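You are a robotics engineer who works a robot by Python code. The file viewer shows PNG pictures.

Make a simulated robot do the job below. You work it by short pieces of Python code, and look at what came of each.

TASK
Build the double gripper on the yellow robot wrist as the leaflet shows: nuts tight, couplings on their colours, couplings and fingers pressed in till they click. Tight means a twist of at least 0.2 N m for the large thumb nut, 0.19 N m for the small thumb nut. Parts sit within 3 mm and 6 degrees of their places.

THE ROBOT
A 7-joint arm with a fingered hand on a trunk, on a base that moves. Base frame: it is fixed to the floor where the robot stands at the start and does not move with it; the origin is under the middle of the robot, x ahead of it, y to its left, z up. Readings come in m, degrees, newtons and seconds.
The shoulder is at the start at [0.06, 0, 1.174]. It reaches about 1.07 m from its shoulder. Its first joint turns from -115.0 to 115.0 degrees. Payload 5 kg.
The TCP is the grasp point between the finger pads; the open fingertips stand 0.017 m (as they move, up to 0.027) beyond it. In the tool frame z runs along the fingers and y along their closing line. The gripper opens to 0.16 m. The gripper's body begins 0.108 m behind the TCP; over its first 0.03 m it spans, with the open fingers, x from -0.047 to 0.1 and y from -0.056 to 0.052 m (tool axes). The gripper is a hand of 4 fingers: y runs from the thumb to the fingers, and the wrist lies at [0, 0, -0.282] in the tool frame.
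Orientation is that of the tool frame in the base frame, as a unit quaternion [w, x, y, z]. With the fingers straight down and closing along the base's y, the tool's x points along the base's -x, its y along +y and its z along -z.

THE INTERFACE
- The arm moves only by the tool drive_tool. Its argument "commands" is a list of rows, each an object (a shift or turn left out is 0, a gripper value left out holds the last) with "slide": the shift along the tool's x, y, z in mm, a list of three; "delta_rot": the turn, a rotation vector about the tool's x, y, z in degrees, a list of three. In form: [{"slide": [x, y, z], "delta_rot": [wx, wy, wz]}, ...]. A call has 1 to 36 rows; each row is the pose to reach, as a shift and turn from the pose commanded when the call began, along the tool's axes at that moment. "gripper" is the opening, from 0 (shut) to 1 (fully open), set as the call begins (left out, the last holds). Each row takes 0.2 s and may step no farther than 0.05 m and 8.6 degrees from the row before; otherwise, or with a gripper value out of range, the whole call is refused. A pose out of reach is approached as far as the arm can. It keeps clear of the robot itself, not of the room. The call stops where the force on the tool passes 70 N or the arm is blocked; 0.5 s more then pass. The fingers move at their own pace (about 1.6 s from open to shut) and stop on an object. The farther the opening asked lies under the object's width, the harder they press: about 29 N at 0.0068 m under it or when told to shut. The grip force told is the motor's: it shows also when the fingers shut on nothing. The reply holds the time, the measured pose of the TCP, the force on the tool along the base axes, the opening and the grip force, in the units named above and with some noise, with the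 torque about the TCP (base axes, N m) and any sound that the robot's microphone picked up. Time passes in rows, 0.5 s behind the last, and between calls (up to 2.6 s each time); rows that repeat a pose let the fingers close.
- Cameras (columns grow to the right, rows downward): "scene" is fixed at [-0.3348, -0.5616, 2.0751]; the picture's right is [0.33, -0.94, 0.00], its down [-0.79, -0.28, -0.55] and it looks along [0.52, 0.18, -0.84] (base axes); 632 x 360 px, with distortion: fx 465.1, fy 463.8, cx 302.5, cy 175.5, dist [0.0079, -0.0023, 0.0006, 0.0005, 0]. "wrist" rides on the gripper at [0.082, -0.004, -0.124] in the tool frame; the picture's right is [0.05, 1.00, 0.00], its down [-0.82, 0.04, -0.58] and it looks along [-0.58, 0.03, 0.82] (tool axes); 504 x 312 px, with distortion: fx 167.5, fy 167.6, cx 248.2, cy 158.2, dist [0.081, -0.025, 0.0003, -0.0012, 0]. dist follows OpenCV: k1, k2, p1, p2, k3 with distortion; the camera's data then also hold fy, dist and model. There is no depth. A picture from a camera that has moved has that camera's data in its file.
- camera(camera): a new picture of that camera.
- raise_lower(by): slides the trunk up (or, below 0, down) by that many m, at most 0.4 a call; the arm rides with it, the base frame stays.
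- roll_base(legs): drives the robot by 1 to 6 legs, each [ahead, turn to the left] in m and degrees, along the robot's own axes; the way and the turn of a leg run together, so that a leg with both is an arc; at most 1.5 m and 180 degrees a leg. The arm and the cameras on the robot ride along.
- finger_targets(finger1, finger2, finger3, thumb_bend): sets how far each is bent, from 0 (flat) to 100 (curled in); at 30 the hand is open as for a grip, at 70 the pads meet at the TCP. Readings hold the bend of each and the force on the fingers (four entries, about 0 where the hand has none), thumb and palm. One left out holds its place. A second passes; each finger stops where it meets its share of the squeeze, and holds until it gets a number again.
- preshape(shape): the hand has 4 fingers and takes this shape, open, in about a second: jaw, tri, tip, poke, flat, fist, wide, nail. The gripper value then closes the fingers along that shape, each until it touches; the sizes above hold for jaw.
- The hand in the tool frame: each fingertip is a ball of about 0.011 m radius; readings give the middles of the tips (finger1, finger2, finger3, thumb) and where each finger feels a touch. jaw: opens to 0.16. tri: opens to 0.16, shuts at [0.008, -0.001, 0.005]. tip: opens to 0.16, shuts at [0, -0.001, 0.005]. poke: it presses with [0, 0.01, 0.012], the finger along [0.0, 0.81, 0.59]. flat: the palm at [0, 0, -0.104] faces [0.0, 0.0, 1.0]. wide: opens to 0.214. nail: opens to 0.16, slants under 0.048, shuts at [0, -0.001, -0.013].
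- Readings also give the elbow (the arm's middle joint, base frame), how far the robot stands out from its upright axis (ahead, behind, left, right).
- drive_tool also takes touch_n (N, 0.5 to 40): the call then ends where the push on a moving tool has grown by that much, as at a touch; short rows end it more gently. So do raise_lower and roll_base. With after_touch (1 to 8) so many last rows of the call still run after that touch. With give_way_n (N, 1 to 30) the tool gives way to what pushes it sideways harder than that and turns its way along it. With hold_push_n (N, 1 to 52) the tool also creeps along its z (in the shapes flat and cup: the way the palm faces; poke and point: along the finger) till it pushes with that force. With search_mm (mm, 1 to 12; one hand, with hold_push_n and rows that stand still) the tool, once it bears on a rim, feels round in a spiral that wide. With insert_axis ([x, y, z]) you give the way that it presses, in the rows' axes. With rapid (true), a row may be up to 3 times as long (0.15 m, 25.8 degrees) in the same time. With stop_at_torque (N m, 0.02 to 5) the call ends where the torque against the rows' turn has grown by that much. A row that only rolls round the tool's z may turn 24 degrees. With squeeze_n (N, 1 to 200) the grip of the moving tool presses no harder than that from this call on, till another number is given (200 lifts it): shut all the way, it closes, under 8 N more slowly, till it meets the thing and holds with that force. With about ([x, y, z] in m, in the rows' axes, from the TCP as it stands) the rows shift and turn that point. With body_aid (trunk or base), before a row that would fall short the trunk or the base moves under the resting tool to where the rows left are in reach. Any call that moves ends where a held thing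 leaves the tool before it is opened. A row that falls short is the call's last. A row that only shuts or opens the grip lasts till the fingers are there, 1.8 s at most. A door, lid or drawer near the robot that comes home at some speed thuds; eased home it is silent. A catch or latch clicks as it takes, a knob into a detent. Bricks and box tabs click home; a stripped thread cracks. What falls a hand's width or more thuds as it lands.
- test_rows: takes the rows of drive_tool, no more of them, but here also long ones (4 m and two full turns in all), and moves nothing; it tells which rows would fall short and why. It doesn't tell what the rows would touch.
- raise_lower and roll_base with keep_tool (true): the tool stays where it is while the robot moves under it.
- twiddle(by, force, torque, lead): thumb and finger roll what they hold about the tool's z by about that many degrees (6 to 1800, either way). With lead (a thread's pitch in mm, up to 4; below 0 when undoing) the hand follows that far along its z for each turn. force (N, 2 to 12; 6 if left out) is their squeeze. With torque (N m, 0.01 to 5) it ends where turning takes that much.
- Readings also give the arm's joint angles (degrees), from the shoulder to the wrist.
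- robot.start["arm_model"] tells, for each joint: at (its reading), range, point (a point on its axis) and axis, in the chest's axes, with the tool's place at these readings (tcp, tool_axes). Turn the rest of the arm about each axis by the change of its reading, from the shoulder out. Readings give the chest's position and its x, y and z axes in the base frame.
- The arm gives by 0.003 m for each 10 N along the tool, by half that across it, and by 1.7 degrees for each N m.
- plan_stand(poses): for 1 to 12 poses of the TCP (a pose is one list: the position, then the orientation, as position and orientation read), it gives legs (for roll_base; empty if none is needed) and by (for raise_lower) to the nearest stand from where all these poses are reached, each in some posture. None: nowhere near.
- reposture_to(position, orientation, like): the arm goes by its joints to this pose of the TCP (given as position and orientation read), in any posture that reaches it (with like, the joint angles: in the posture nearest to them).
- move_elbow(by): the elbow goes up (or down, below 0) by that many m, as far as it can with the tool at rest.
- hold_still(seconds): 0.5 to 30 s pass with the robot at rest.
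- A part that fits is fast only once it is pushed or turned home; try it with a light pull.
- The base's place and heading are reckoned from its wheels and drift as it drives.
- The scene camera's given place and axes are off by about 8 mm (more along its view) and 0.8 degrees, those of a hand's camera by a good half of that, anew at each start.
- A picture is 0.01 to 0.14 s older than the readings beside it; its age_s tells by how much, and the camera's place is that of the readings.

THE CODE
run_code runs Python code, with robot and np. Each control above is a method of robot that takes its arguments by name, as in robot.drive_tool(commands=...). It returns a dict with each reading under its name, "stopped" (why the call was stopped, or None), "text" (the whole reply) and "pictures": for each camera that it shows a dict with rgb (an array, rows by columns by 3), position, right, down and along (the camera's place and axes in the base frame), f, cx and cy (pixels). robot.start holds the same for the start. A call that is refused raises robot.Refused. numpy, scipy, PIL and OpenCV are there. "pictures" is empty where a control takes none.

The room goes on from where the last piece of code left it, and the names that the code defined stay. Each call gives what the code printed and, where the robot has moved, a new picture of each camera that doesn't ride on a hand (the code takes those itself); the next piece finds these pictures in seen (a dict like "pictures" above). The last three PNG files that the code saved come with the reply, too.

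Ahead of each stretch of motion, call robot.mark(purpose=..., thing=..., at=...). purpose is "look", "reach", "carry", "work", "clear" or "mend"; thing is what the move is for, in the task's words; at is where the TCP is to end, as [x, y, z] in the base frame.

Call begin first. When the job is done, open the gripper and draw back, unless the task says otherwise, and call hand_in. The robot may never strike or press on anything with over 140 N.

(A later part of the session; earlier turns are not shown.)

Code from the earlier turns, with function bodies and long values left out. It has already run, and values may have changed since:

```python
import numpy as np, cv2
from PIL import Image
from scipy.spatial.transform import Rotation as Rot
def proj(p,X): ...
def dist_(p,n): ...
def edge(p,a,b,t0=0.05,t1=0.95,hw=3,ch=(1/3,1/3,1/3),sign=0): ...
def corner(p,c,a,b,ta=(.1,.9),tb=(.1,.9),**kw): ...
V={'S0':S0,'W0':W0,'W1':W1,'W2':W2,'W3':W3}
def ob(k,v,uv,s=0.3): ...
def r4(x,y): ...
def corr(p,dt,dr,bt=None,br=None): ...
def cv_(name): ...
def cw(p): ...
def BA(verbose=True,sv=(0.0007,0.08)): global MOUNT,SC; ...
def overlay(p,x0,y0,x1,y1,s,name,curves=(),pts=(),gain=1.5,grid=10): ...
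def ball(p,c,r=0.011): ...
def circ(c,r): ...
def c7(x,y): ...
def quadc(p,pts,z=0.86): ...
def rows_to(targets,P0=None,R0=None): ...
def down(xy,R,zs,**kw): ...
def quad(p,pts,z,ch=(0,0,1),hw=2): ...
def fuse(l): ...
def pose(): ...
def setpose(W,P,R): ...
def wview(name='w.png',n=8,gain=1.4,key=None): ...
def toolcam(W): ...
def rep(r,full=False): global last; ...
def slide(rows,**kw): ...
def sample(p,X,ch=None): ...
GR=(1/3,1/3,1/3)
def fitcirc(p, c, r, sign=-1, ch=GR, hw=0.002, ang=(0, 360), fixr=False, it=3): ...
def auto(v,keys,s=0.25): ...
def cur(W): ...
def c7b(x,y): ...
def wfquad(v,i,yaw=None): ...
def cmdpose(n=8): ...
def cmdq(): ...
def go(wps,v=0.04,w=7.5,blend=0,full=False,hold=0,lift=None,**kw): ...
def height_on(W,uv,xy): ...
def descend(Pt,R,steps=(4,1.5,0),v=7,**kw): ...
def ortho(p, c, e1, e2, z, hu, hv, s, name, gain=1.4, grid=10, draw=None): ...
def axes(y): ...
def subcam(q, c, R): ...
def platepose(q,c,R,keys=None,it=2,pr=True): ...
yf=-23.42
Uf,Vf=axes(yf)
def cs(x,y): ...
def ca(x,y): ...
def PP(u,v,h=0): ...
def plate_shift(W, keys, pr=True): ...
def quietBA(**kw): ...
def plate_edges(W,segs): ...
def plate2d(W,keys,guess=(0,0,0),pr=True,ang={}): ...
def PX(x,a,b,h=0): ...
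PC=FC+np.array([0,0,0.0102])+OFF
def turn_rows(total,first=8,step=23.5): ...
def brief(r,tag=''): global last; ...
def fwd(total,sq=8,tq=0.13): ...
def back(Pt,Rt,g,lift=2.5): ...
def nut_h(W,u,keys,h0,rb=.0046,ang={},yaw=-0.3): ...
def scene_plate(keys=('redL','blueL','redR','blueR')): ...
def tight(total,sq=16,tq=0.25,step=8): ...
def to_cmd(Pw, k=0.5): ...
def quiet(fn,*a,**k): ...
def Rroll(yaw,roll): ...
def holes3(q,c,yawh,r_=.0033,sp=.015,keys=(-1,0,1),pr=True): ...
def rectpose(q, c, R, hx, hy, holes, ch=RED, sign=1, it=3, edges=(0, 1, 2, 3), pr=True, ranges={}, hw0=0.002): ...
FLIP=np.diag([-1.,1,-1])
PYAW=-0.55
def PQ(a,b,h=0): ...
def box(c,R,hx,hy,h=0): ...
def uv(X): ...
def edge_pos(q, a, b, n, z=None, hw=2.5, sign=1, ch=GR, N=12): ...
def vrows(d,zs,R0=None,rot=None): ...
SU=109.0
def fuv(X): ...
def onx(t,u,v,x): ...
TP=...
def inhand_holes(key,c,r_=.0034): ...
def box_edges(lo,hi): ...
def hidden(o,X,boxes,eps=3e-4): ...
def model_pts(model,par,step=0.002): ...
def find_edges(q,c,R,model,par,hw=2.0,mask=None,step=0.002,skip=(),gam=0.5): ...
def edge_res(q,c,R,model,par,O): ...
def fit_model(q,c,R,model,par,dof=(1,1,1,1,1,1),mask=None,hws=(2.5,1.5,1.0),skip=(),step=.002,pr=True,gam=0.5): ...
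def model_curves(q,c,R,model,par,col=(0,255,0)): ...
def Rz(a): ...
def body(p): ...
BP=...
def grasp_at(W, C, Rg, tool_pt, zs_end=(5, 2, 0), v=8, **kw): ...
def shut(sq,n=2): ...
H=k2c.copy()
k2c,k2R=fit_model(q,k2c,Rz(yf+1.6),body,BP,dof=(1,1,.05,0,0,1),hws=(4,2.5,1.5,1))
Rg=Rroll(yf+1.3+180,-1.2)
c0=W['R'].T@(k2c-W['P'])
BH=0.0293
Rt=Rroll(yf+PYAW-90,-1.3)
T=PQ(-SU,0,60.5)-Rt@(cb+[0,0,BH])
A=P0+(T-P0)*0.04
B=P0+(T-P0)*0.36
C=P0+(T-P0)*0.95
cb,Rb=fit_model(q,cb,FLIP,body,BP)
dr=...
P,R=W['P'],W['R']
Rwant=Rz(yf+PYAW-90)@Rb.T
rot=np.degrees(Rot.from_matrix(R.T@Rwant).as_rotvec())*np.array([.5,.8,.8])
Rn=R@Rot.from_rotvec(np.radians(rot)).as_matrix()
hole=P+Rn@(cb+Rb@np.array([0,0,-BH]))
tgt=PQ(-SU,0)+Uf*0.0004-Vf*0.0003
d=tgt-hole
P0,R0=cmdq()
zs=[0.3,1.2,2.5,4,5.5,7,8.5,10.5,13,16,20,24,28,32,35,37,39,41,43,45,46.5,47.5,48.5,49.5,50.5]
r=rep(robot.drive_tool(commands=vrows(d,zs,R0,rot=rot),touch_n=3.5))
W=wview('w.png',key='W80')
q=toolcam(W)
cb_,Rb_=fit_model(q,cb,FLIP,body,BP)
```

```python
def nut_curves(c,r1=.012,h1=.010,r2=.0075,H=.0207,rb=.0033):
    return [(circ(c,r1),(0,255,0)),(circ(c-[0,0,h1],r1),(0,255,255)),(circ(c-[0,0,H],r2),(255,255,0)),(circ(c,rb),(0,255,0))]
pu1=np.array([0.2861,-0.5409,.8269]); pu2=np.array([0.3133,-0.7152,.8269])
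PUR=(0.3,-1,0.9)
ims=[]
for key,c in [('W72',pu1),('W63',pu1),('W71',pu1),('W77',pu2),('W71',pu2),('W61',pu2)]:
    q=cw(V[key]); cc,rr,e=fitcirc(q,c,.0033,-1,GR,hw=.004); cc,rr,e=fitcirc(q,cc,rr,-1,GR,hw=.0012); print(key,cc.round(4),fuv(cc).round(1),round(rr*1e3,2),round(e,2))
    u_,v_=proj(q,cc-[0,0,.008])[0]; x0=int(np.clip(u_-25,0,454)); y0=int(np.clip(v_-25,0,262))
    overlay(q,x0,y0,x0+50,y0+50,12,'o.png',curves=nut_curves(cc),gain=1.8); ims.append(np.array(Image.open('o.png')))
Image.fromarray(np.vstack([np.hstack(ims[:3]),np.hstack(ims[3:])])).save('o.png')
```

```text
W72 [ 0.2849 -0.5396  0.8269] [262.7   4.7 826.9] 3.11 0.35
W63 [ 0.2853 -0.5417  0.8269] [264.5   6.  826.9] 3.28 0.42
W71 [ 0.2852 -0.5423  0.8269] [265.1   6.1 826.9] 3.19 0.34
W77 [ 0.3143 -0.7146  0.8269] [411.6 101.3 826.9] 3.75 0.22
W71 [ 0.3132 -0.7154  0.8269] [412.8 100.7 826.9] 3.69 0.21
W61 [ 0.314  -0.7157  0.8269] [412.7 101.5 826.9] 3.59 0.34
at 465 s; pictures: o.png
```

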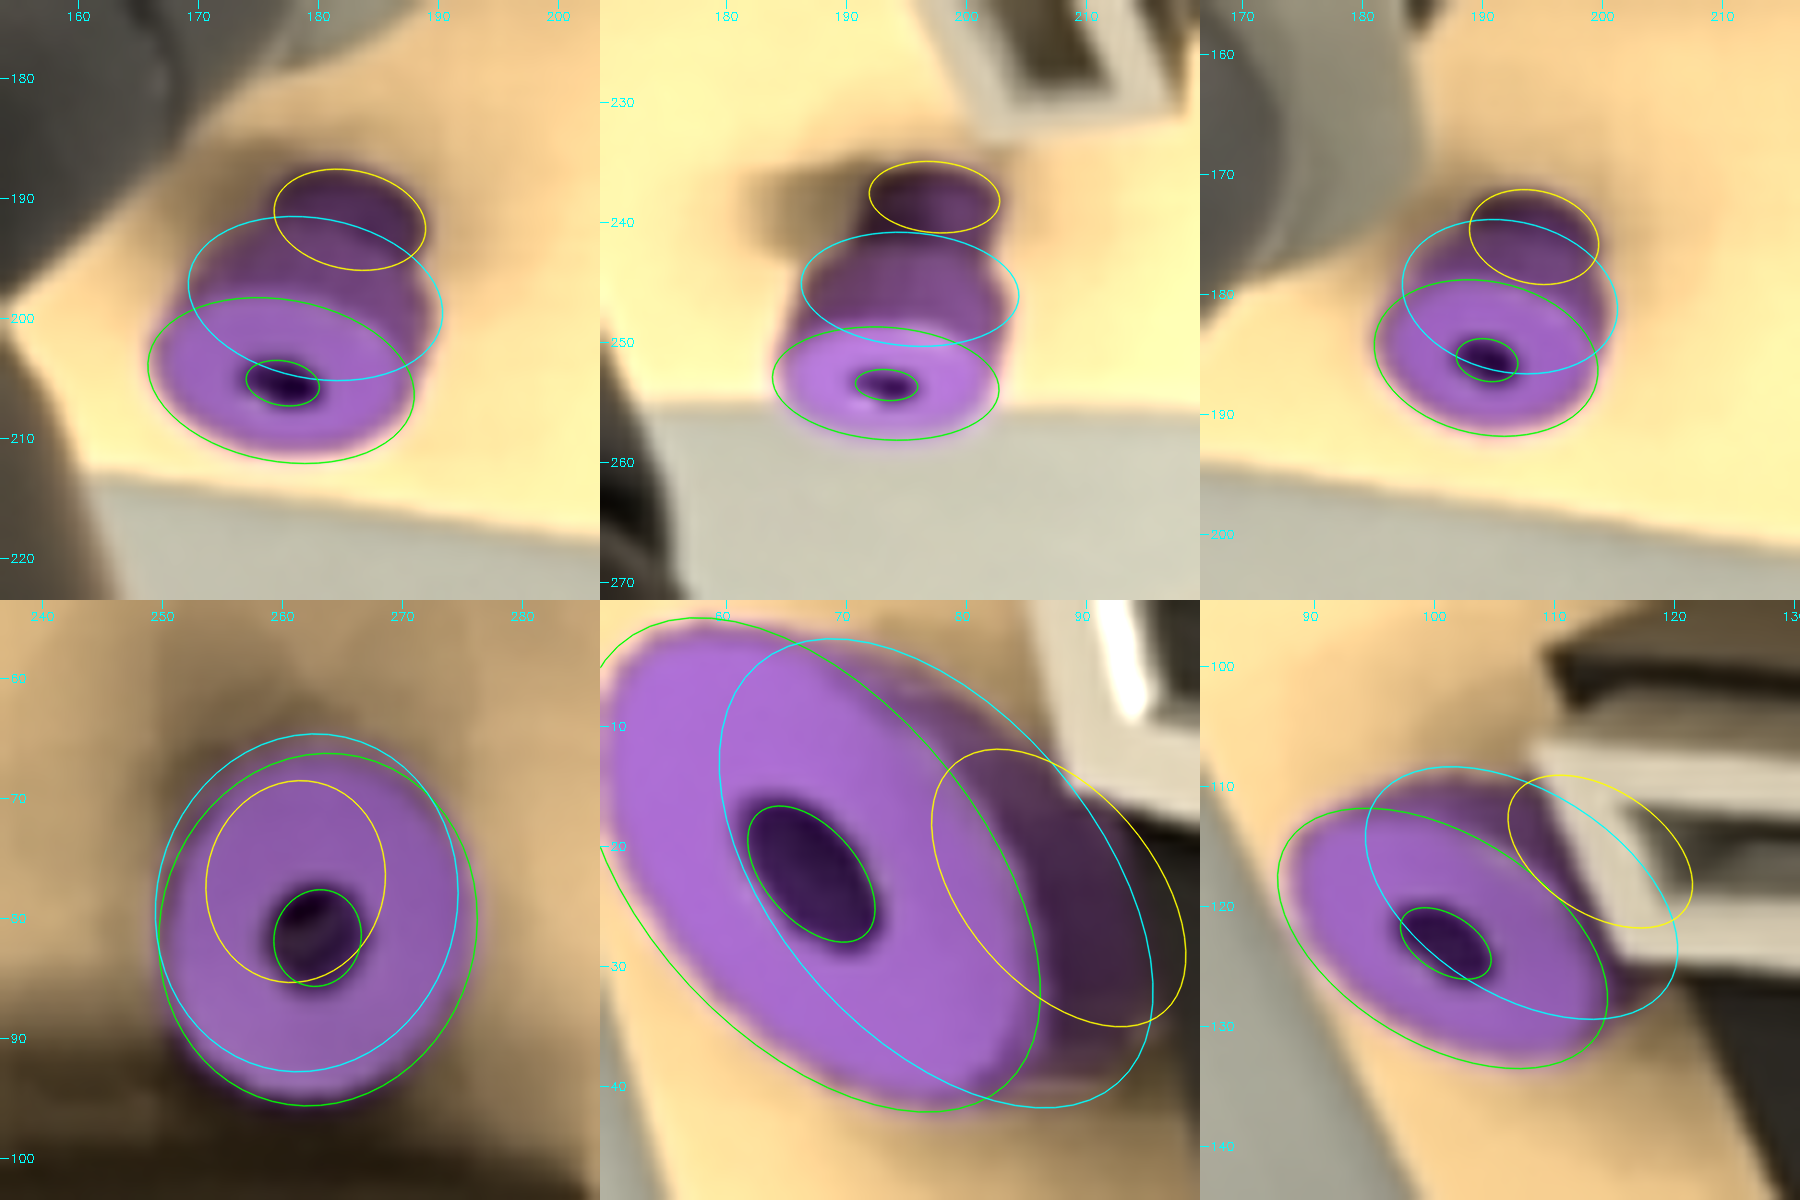

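```python
P0,R0=cmdq()
pu1=TP(264.3,5.8); pu1[2]=.8269
H=pu1.copy(); H[2]=0.856
robot.mark(purpose='reach',thing='small thumb nut',at=[float(H[0]),float(H[1]),0.828])
YS=yf+PYAW-180
Rg=Rroll(YS+30,0)
A=P0+(H-P0)*0.04; A[2]=1.0
B=P0+(H-P0)*0.75; B[2]=1.0
C=P0+(H-P0)*0.99; C[2]=0.92
r=go([(A,Rroll(-116,-1)),(B,Rroll(-160,0)),(C,Rg),(H,Rg)],v=0.03,w=7.5,blend=1.5,lift=[0,3,14,32],gripper=0.6)
W=wview('w.png',key='W81',gain=1.4); q=cw(W)
cc,rr,e=fitcirc(q,pu1,.0035,-1,GR,hw=.004); cc,rr,e=fitcirc(q,cc,rr,-1,GR,hw=.0012); print(fuv(cc).round(1),rr,e)
c2_,r2_,e2=fitcirc(q,cc,.0115,1,PUR,hw=.0015,ang=(YS+30-90,YS+30+90)); print(fuv(c2_).round(1),r2_,e2)
overlay(q,215,100,285,160,14,'o.png',curves=nut_curves(cc,r1=.0115),gain=1.6)
```

```text
t 470.3 P [ 0.2853 -0.5417  0.8536] ypr [-1.7427e+02  2.5000e-01 -1.1000e-01] F [0.1, -0.4, 0.0] T [0.02, -0.02, 0.0] w 0.0941 gf 0.0 J [16.3, 44.6, -16.3, 100.3, 7.7, 43.9, -6.7]
   tips [-0.0004, 0.0574, 0.0061] [0.0, -0.0608, 0.0032] ff [0.0, 0.1, 0.0, 0.0, 0.0, 0.0]
    err to target (mm) [ 0.1 -0.2 -2.4]
[263.7   5.9 826.9] 0.003587857291770683 0.23640366900094223
[263.6   5.8 826.9] 0.011391269773330506 0.3572895264581452
at 470 s; pictures: scene, w.png, o.png
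```

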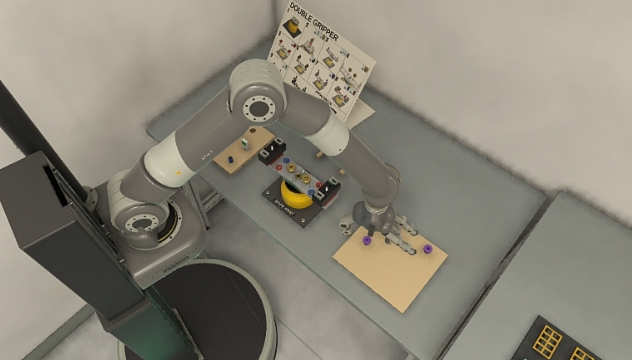

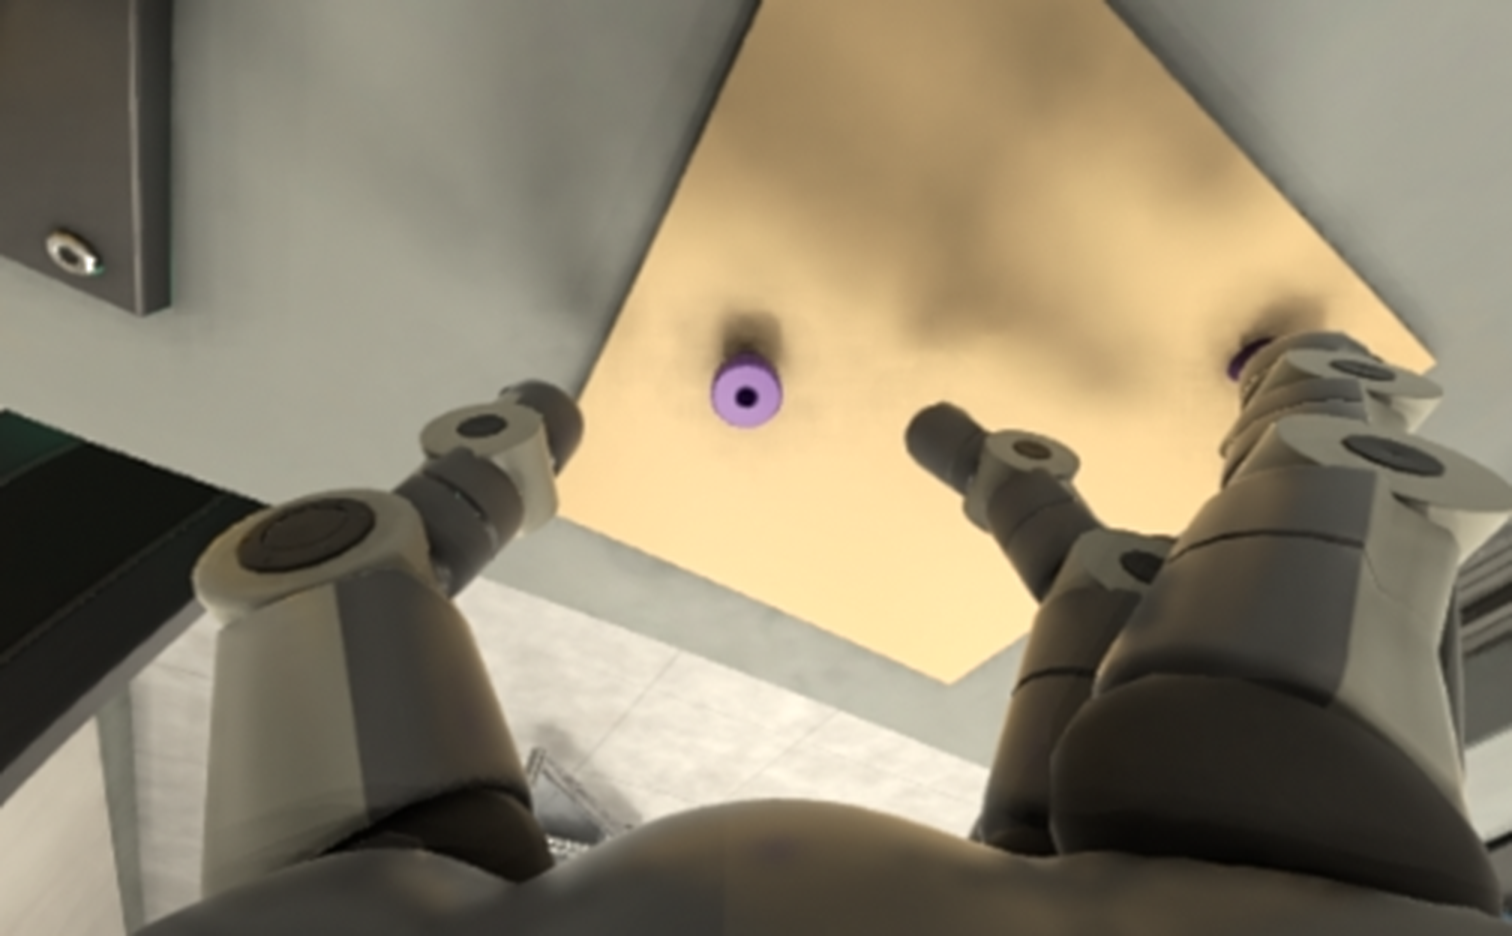

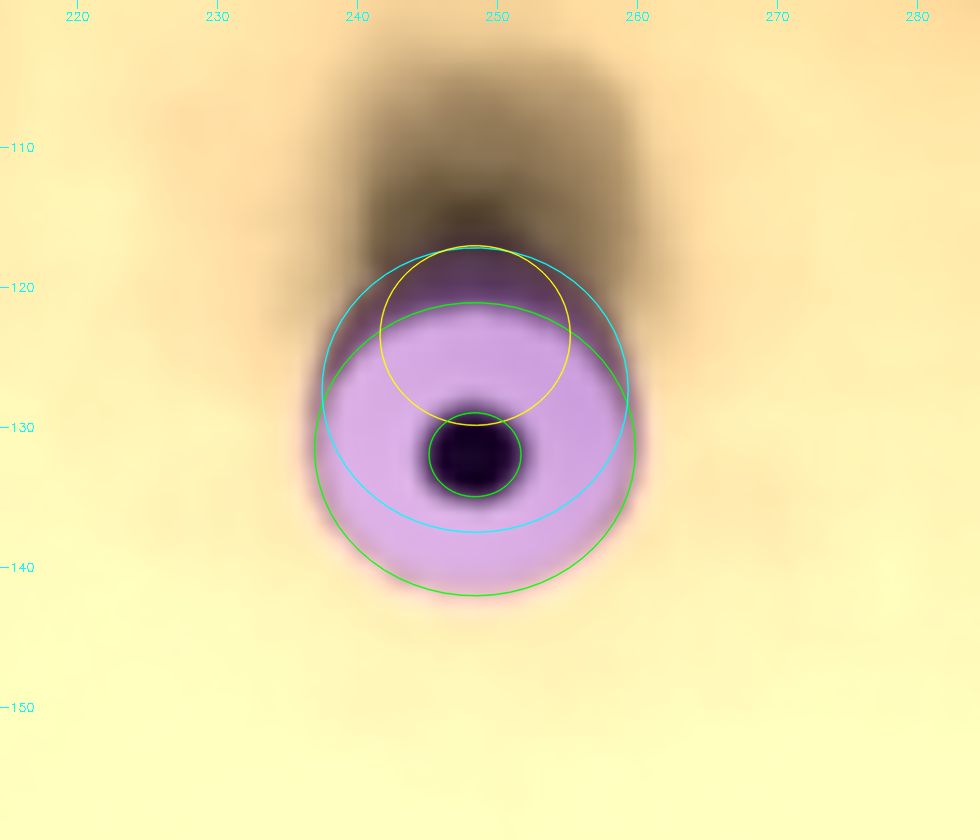

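```python
W=V['W81']; P0,R0=cmdq(); print(P0,W['P'])
Wm=dict(W); Wm['P']=np.r_[W['P'][:2],0.75*P0[2]+0.25*W['P'][2]]
C=cc-[0,0,.004]
r=grasp_at(Wm,C,Rroll(YS+30,0),[-0.0004,-0.0012,0.005],v=6,gripper=0.21,touch_n=3)
r=shut(7)
W=wview('w.png',key='W82'); t=toolcam(W)
def nut_inhand(t,c0):
    # top of the nut in the tool frame, from its bore and rim
    s=subcam(t,np.array([0,0,c0[2]]),FLIP); b,rb,e=fitcirc(s,np.array([-c0[0],c0[1],0]),.0036,-1,GR,hw=.003); b,rb,e=fitcirc(s,b,rb,-1,GR,hw=.0012)
    return np.array([-b[0],b[1],c0[2]]),rb
c0=W['R'].T@(cc-W['P']); print(c0*1e3); nb,rb=nut_inhand(t,c0); print(nb*1e3,rb)
overlay(t,215,115,285,175,14,'o.png',curves=[(circ(nb,.0115),(0,255,0)),(circ(nb+[0,0,.01],.0115),(0,255,255)),(circ(nb+[0,0,.0205],.0075),(255,255,0))],gain=1.6)
```

```text
[ 0.28481112 -0.54125704  0.85549677] [ 0.28530456 -0.54167943  0.85361916]
shift [ 0.7 -0.4  0. ] down 27.1 rot [ 0.2 -0.  -0.1]
t 472.1 P [ 0.2878 -0.5423  0.8281] ypr [-1.7418e+02  2.2000e-01  4.0000e-02] F [0.1, 0.3, 0.3] T [-0.02, 0.0, -0.01] w 0.0326 gf 0.0 J [17.0, 47.5, -15.2, 99.7, 9.3, 41.1, -6.5]
   tips [-0.0005, 0.024, 0.0053] [-0.0005, -0.0279, 0.003] ff [0.0, 0.0, 0.1, 0.1, 0.0, 0.1]
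t 473.6 P [ 0.2877 -0.5422  0.828 ] ypr [-1.7418e+02  2.2000e-01  4.0000e-02] F [0.8, 0.7, -0.8] T [0.02, 0.0, 0.01] w 0.0199 gf 7.0 J [17.0, 47.5, -15.2, 99.7, 9.3, 41.1, -6.5]
   tips [-0.0001, 0.0197, 0.0056] [-0.0006, -0.023, 0.0038] ff [0.1, 6.3, 0.0, 0.0, 6.5, 0.1]
    mean force: [0.16, -0.12, 0.29]
    touch: [-, [0.0021, 0.0119, 0.0063], -, [-0.0015, -0.0115, 0.0041]]
[-2.09946711 -1.50047459  1.09469554]
[-0.749926   -0.80205294  1.09469554] 0.0036829275280107366
at 474 s; pictures: scene, w.png, o.png
```

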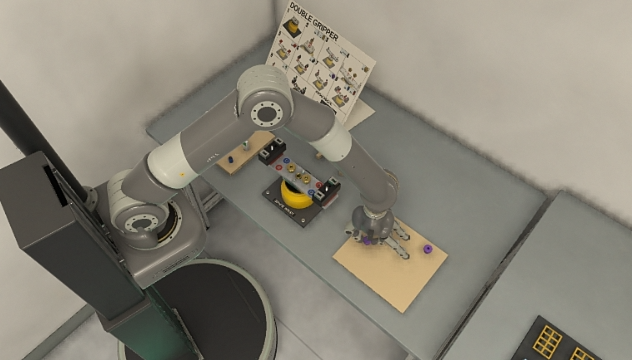

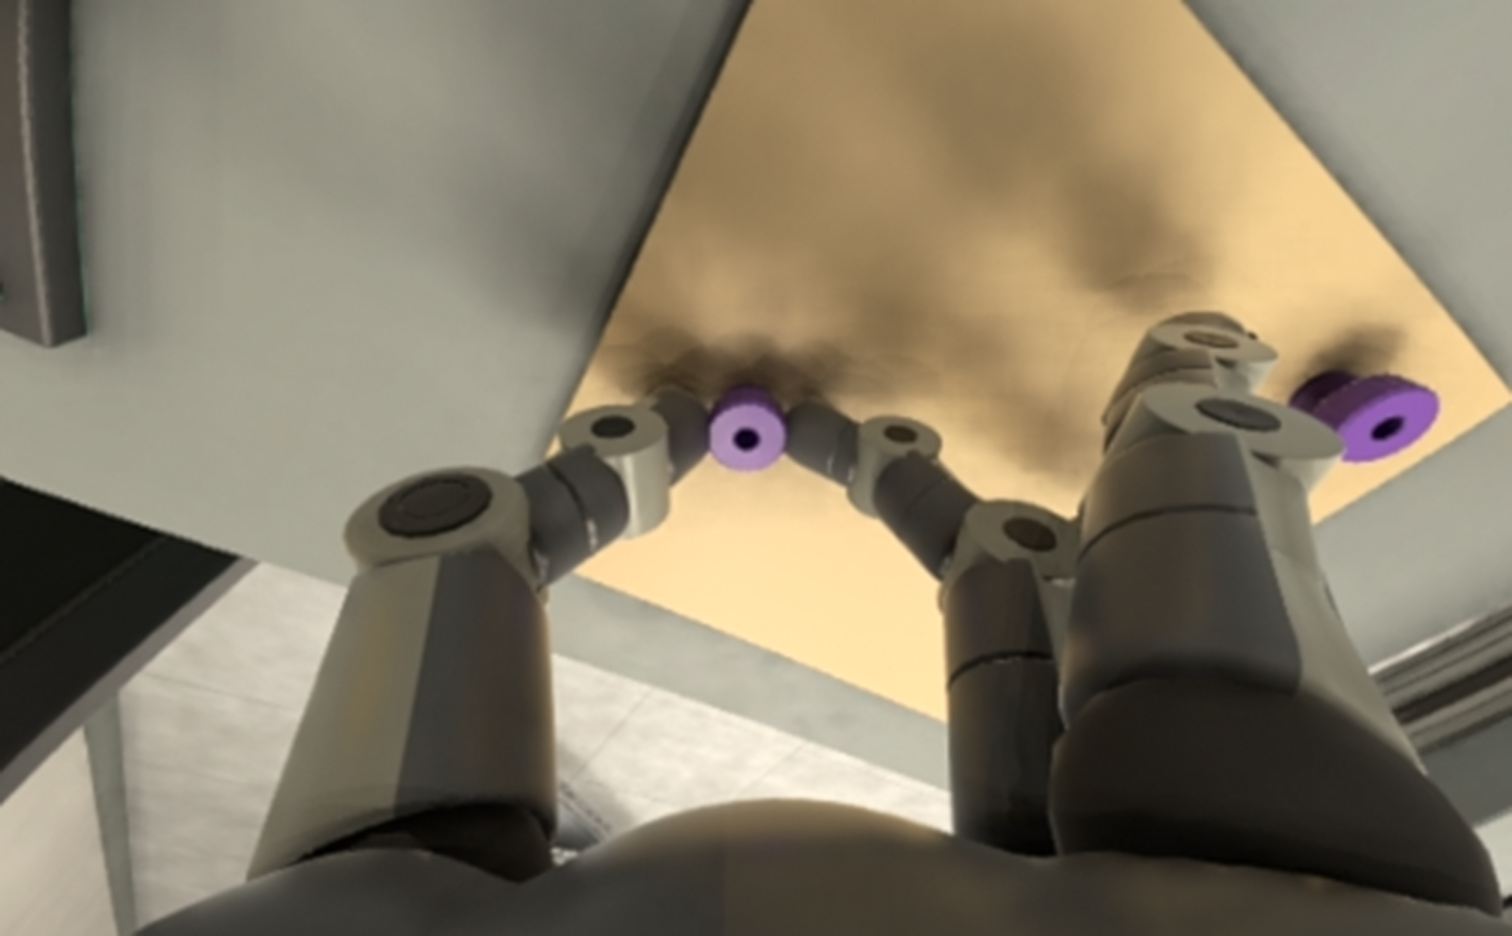

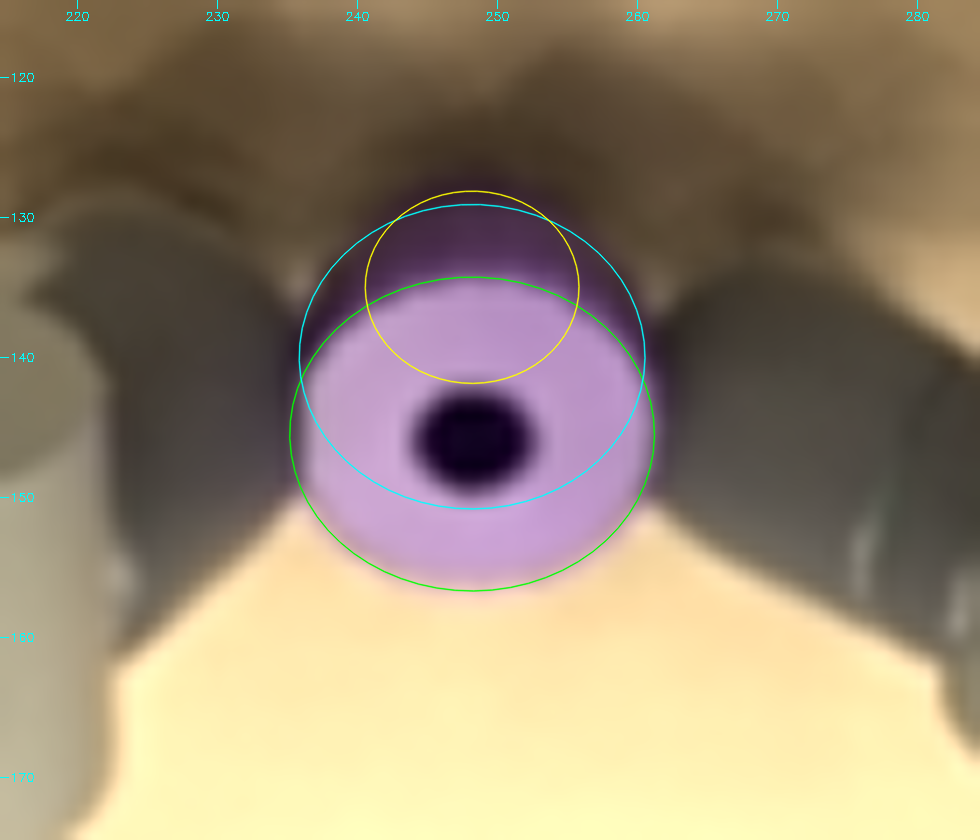

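```python
P0,R0=cmdq()
NH=0.0205; BT=41.3
Rt=Rroll(YS+30,0)
T=PQ(SU,0,60)-Rt@(nb+[0,0,NH])
robot.mark(purpose='carry',thing='small thumb nut',at=[float(T[0]),float(T[1]),0.98])
A=P0+(T-P0)*0.05; A[2]=0.92
B=P0+(T-P0)*0.35; B[2]=1.0
C=P0+(T-P0)*0.92; C[2]=1.006
r=go([(A,Rt),(B,Rt),(C,Rt),(T,Rt)],v=0.026,w=4,blend=2,lift=[3,10,22])
W=wview('w.png',key='W83',gain=1.5); t=toolcam(W); q=cw(W)
nb,rb=nut_inhand(t,nb); print(nb*1e3,rb)
def nutmask(uv_): return (np.abs(uv_[:,0]-248)<17)&(uv_[:,1]>124)&(uv_[:,1]<160)|((uv_[:,1]>126)&(uv_[:,1]<165)&(uv_[:,0]>185)&(uv_[:,0]<315))
bc,bR=fit_model(q,PQ(SU,0,BT),Rz(yf+PYAW-90),body,BP,dof=(1,1,.1,0,0,.2),mask=nutmask); print(uv(bc),uv(PQ(SU,0,BT)))
overlay(q,185,70,315,190,10,'o.png',curves=model_curves(q,bc,bR,body,BP)+[(circ(bc+[0,0,.012],.003),(255,0,0))],gain=1.8)
```

```text
t 477.2 P [ 0.3422 -0.399   0.9903] ypr [-1.7405e+02  2.7000e-01  1.5000e-01] F [-0.1, -0.2, 0.4] T [0.0, -0.04, -0.01] w 0.0198 gf 7.3 J [-2.7, 20.2, -20.2, 116.8, -3.6, 51.7, 10.8]
   tips [-0.0001, 0.0197, 0.0056] [0.0001, -0.0212, 0.004] ff [0.0, 6.0, 0.1, 0.0, 6.2, 0.1]
    touch: [-, [0.0021, 0.012, 0.0056], -, [-0.0027, -0.0121, 0.0034]]
    err to target (mm) [ 0.5 -2.5 -1.8]
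[-0.47911866 -0.54491474  1.09469554] 0.003701833759495459
   model [ 342.5 -395.5  951.9] turn [ 0.    0.   -0.06] n 167 med 0.18
[108.1119081    0.40392139  41.35544183] [108.99497804  -1.04630882  41.3       ]
at 477 s; pictures: scene, w.png, o.png
```

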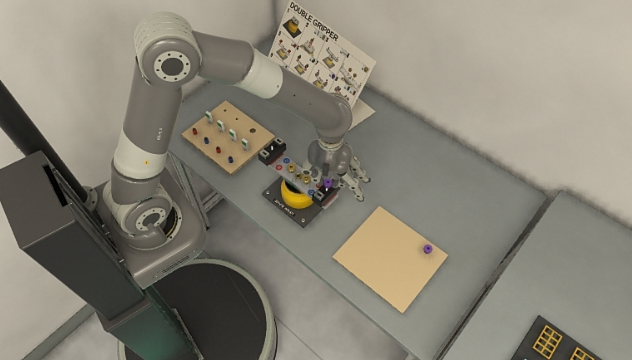

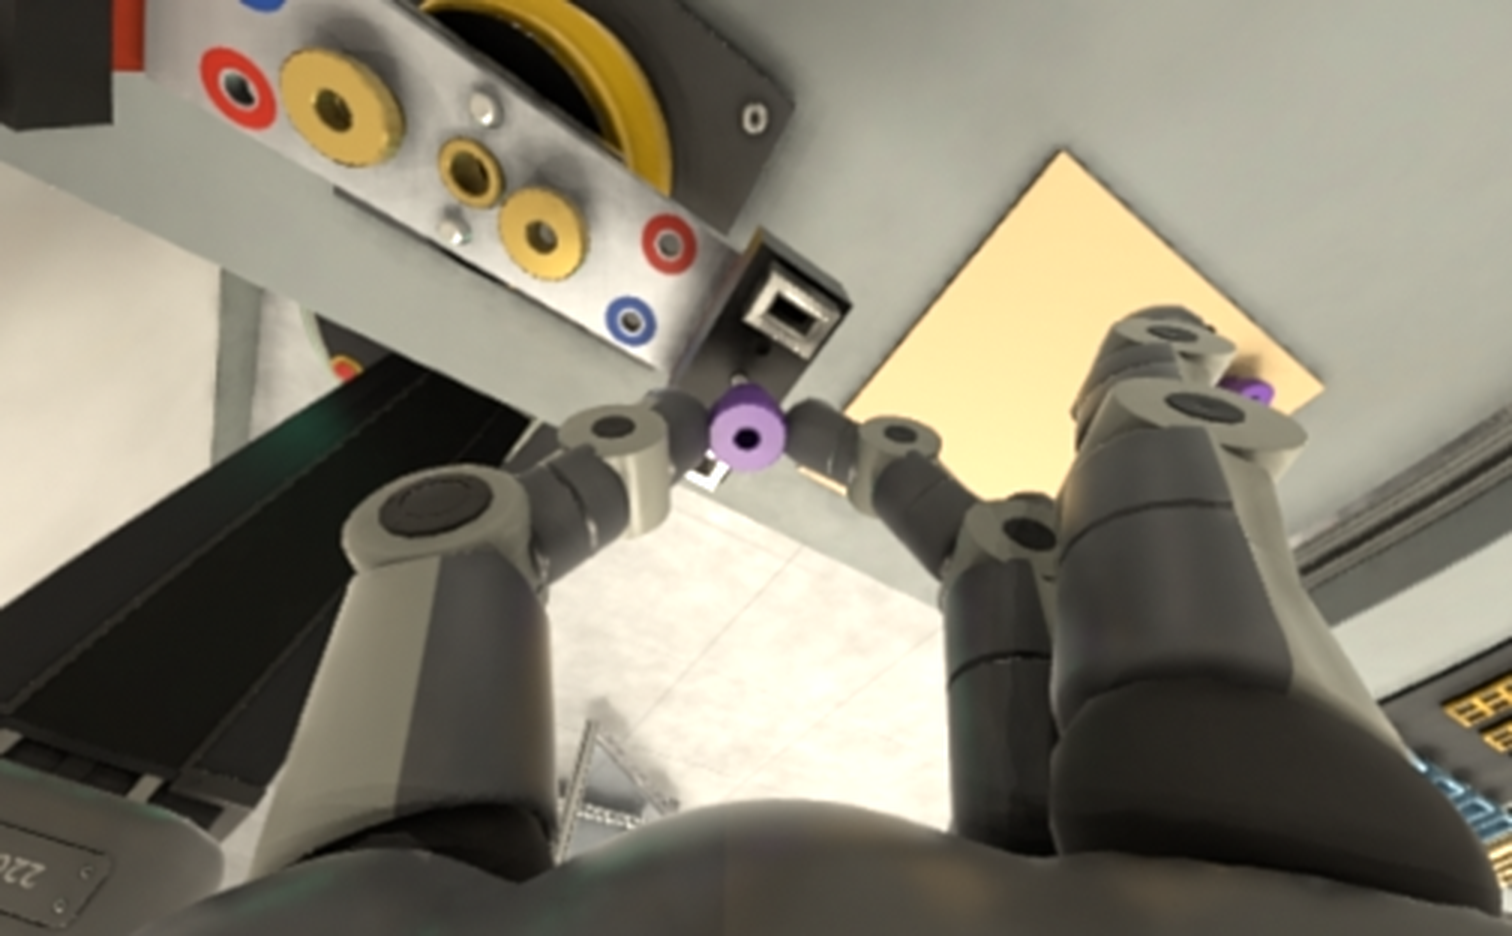

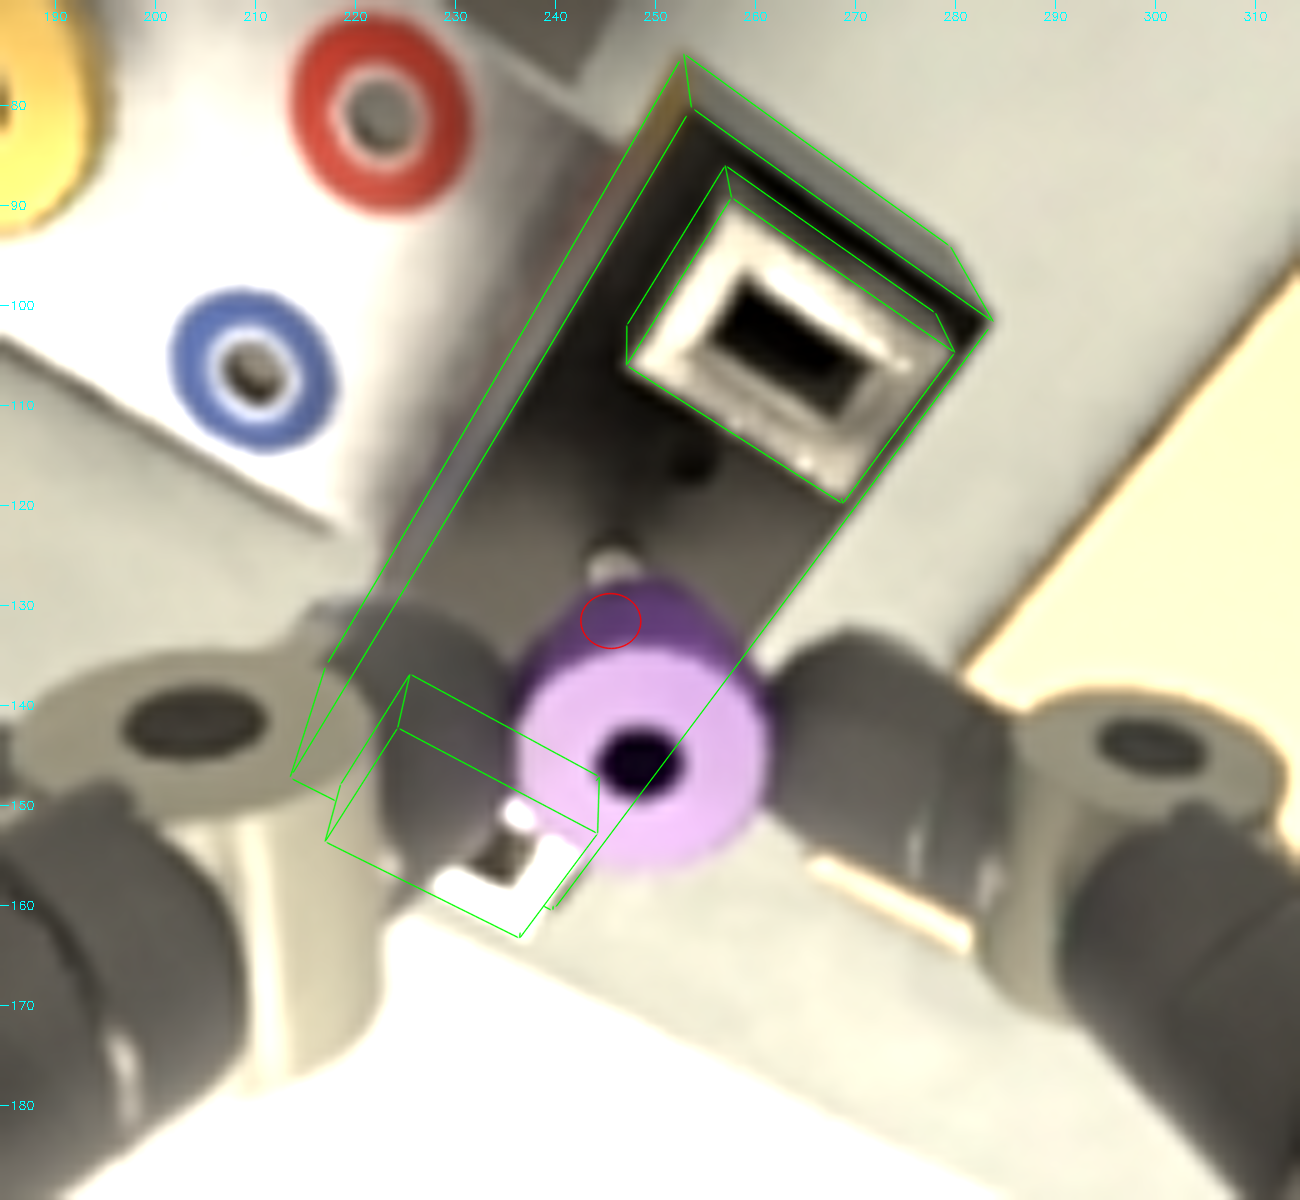

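```python
W=V['W83']; P,R=W['P'],W['R']
s=subcam(t,np.array([0,0,nb[2]+NH]),FLIP); b,_,e=fitcirc(s,np.array([-nb[0],nb[1],0]),.0078,1,PUR,hw=.002,ang=(130,230),fixr=True); print('neck',np.array([-b[0],b[1]])*1e3,e)
s=subcam(toolcam(V['W82']),np.array([0,0,nb[2]+NH]),FLIP); b0,_,e=fitcirc(s,np.array([-nb[0],nb[1],0]),.0078,1,PUR,hw=.002,ang=(130,230),fixr=True); print('neck before',np.array([-b0[0],b0[1]])*1e3,e)
hc,_,e=fitcirc(q,bc,.0035,-1,GR,hw=.0015,ang=(YS+30+180-55,YS+30+180+55),fixr=True); print('hole',uv(hc),e)
hc2,_,e=fitcirc(q,bc+Vf*.015,.0034,-1,GR,hw=.0015); print('hole2',uv(hc2),e)
```

```text
neck [-0.72535171 -0.11462846] 0.5929778053274186
neck before [-0.75912556 -0.51019672] 0.34197916619556984
hole [107.90126316   1.57143387  41.35544183] 0.20965187602753
hole2 [107.58724977  16.10126979  41.35544183] 0.4910400697787666
at 477 s; pictures: none, as the robot has not moved
```

```python
hole=P+R@np.array([-0.0006,-0.0003,nb[2]+NH]); tgt=PP(107.95,0.8)
d=tgt-hole; print('d uv',d@Uf*1e3,d@Vf*1e3,'height',-d[2]*1e3); d[2]=0
P0,R0=cmdq(); print(P0)
zs=[0.3,1,2,3.2,4.5,6,7.5,9,10.5,12,13.5,15,16.5,18]
r=rep(robot.drive_tool(commands=vrows(d,zs,R0),touch_n=2))
W=wview('w.png',key='W84',gain=1.5); t=toolcam(W); q=cw(W)
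nb2,rb=nut_inhand(t,nb); print(nb2*1e3,'nut bottom over body',(W['P'][2]-nb[2]-NH-PC[2])*1e3-BT, cmdq()[0])
bc,bR=fit_model(q,PQ(SU,0,BT),Rz(yf+PYAW-90),body,BP,dof=(1,1,.3,0,0,.2),mask=nutmask); print(uv(bc),uv(W['P']+W['R']@nb2))
overlay(q,185,70,315,190,10,'o.png',curves=model_curves(q,bc,bR,body,BP),gain=1.8)
```

```text
d uv -3.5416074217750673 -0.11349316983558615 height 58.212001763139895
[ 0.34164519 -0.39651581  0.99164383]
t 479.6 P [ 0.3435 -0.394   0.9837] ypr [-1.7421e+02  2.8000e-01  1.0000e-01] F [0.0, -0.3, 1.3] T [-0.01, -0.01, -0.01] w 0.0201 gf 6.9 J [-2.9, 20.6, -19.9, 117.5, -2.9, 50.5, 11.3]
   tips [-0.0001, 0.0197, 0.0056] [0.0001, -0.0212, 0.004] ff [0.0, 6.5, 0.0, 0.0, 6.4, 0.0]
    touch: [-, [0.0022, 0.0121, 0.0064], -, [-0.0018, -0.0125, 0.0033]]
    stopped in row 9: the force on the tool changed by as much as was asked; the commanded pose now lies on the row's line, as far along as the tool got
[-0.47930109 -0.75192562  1.09469554] nut bottom over body 10.349648596605483 [ 0.34323577 -0.39299859  0.98451936]
   model [ 341.9 -395.   952.1] turn [0.   0.   0.03] n 163 med 0.22
[107.81961371  -0.36750682  41.5592036 ] [ 1.05871466e+02 -8.85862321e-02  7.21459542e+01]
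at 480 s; pictures: scene, w.png, o.png
```

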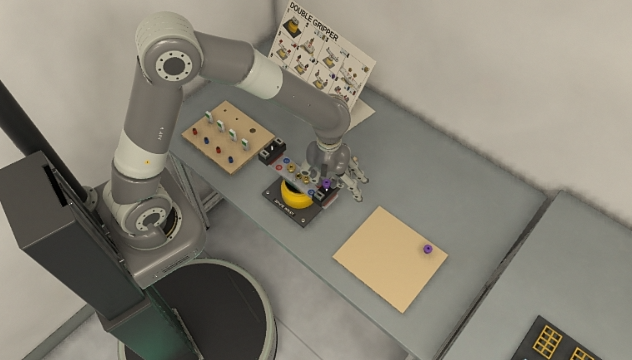

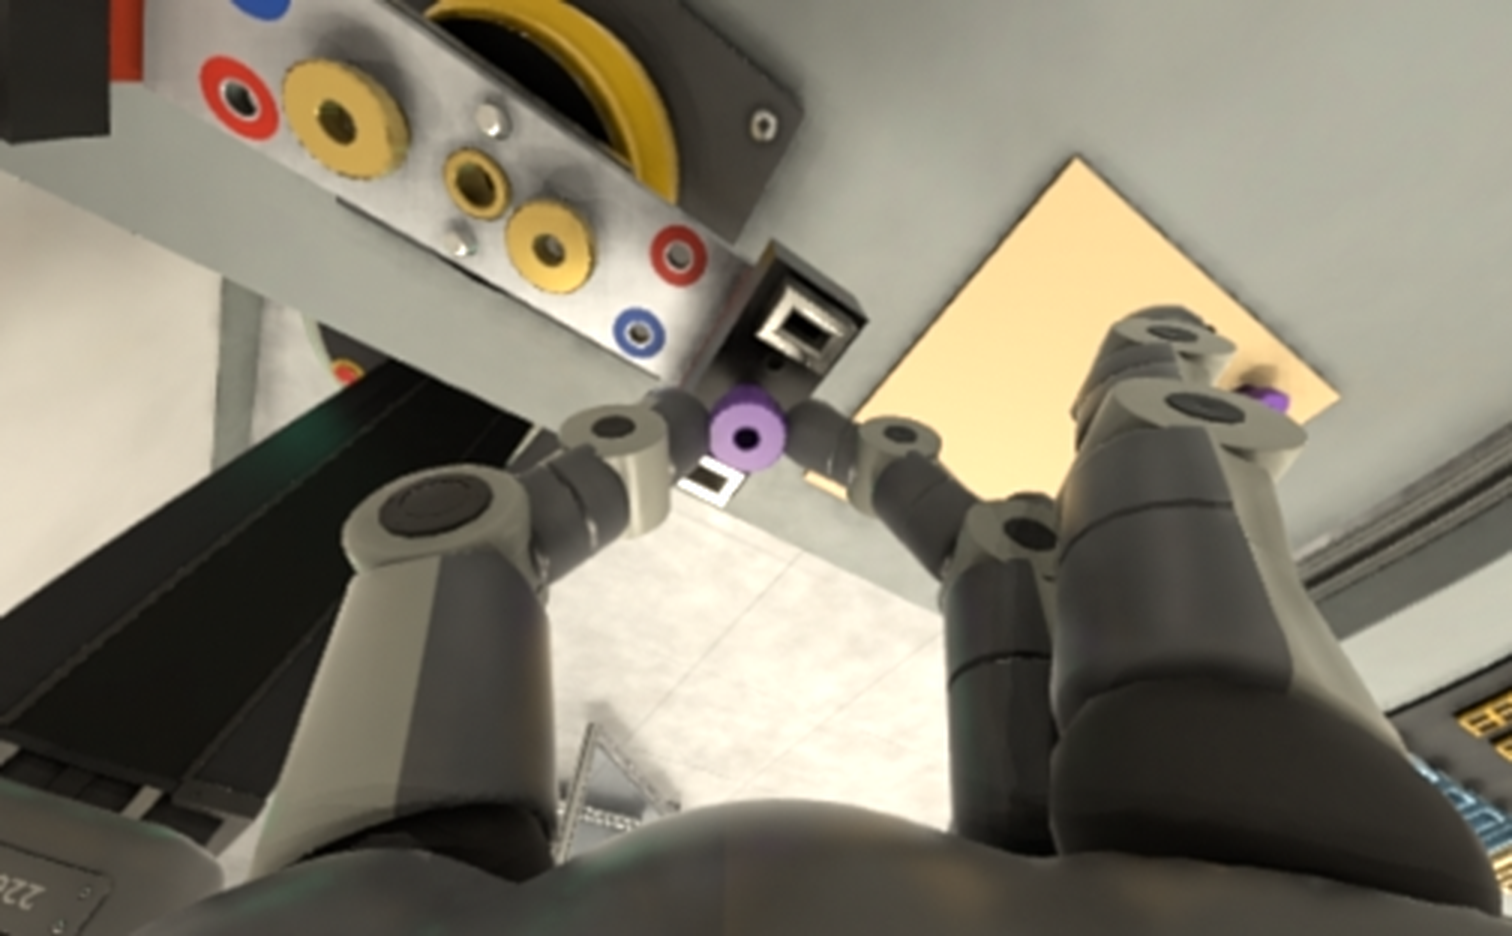

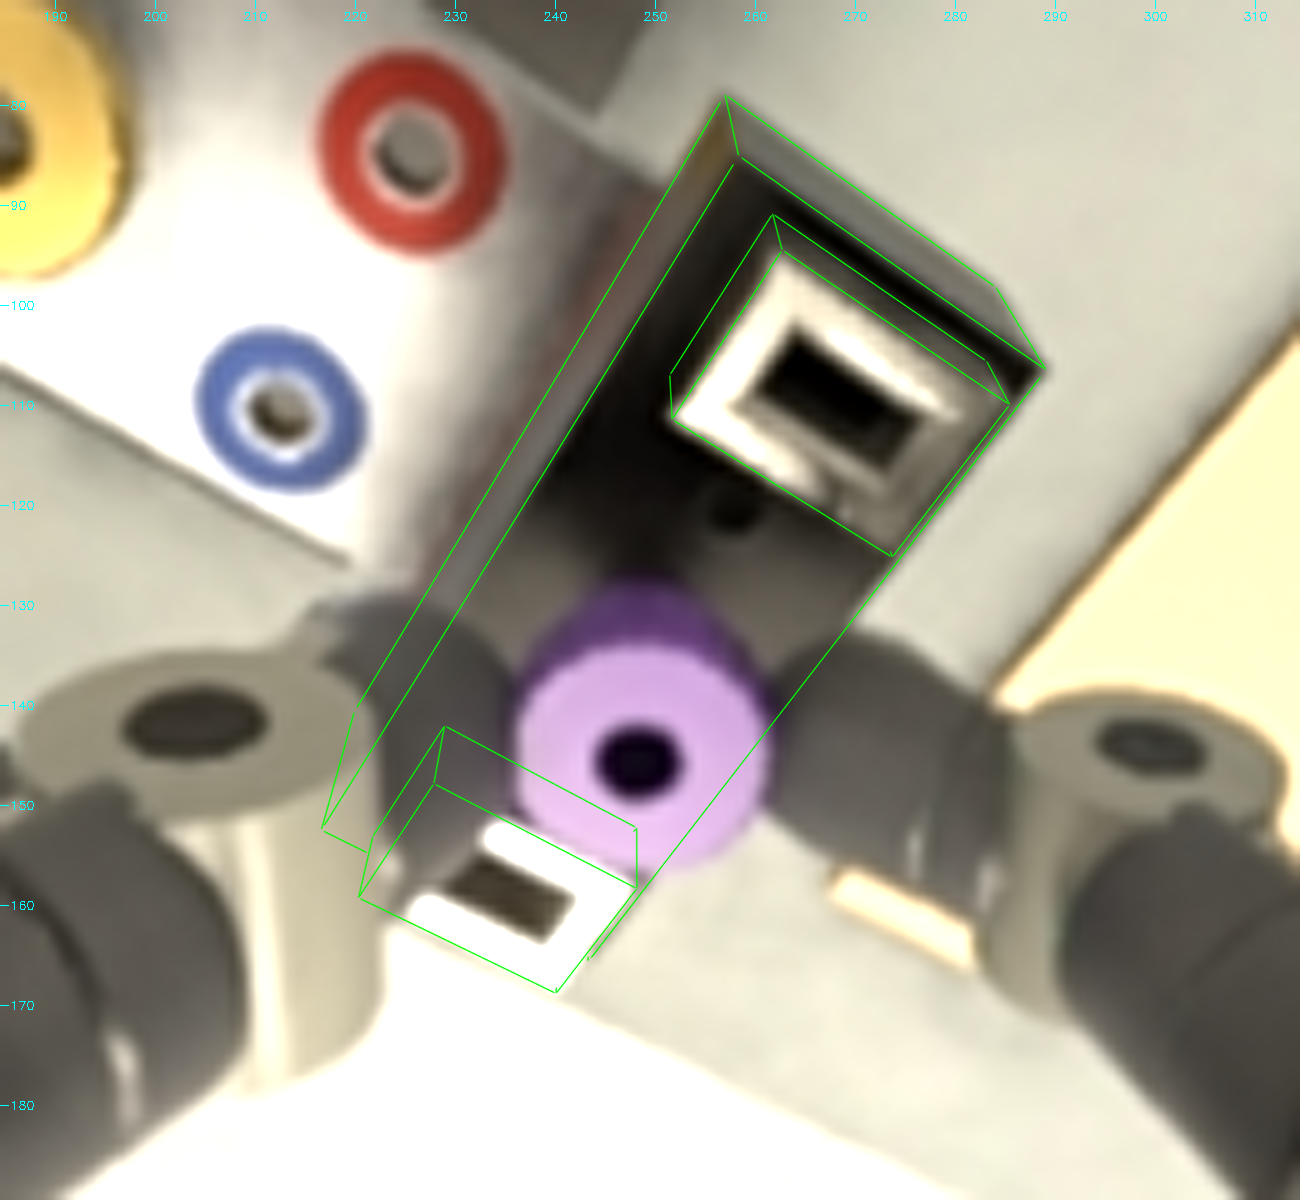

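```python
P0,R0=cmdq(); print('meas-cmd uv',(W['P']-P0)@Uf*1e3,(W['P']-P0)@Vf*1e3)
d=Uf*0.0020+Vf*0.0002
rows=vrows(d*.6,[-0.6],R0)+vrows(d,[-0.4,0.6,1.8,3,4.2,5.5,7,8.5,10],R0)
r=rep(robot.drive_tool(commands=rows,touch_n=2.5))
W=wview('w.png',key='W85',gain=1.5); t=toolcam(W); q=cw(W)
nb2,rb=nut_inhand(t,nb); print(nb2*1e3,'nut bottom over body',(W['P'][2]-nb[2]-NH-PC[2])*1e3-BT, cmdq()[0])
bc,bR=fit_model(q,PQ(SU,0,BT),Rz(yf+PYAW-90),body,BP,dof=(1,1,.3,0,0,.2),mask=nutmask); print(uv(bc),uv(W['P']+W['R']@nb2))
overlay(q,185,70,315,190,10,'o.png',curves=model_curves(q,bc,bR,body,BP),gain=1.8)
```

```text
meas-cmd uv 0.7879517882225477 0.6379453426532546
t 482.4 P [ 0.3427 -0.3957  0.975 ] ypr [-1.7422e+02  2.0000e-01  1.6000e-01] F [-2.1, -0.4, -1.0] T [-0.04, 0.0, -0.01] w 0.0213 gf 7.0 J [-2.5, 21.6, -19.7, 117.7, -2.0, 49.1, 11.2]
   tips [-0.0001, 0.0197, 0.0056] [0.0005, -0.0216, 0.0025] ff [0.0, 6.5, 0.1, 0.0, 5.8, 0.0]
    touch: [-, [0.0012, 0.0121, 0.006], -, [-0.0011, -0.0113, 0.0039]]
    stopped in row 10: the force on the tool changed by as much as was asked; the commanded pose now lies on the row's line, as far along as the tool got
[-2.43956914 -0.09868411  1.09469554] nut bottom over body 1.5928397465632216 [ 0.34252214 -0.39481284  0.97536321]
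   model [ 342.9 -394.6  954.3] turn [ 0.    0.   -0.74] n 165 med 0.26
[107.10360453   0.33844025  43.78931629] [109.31874606  -1.55885691  63.38418566]
at 482 s; pictures: scene, w.png, o.png
```

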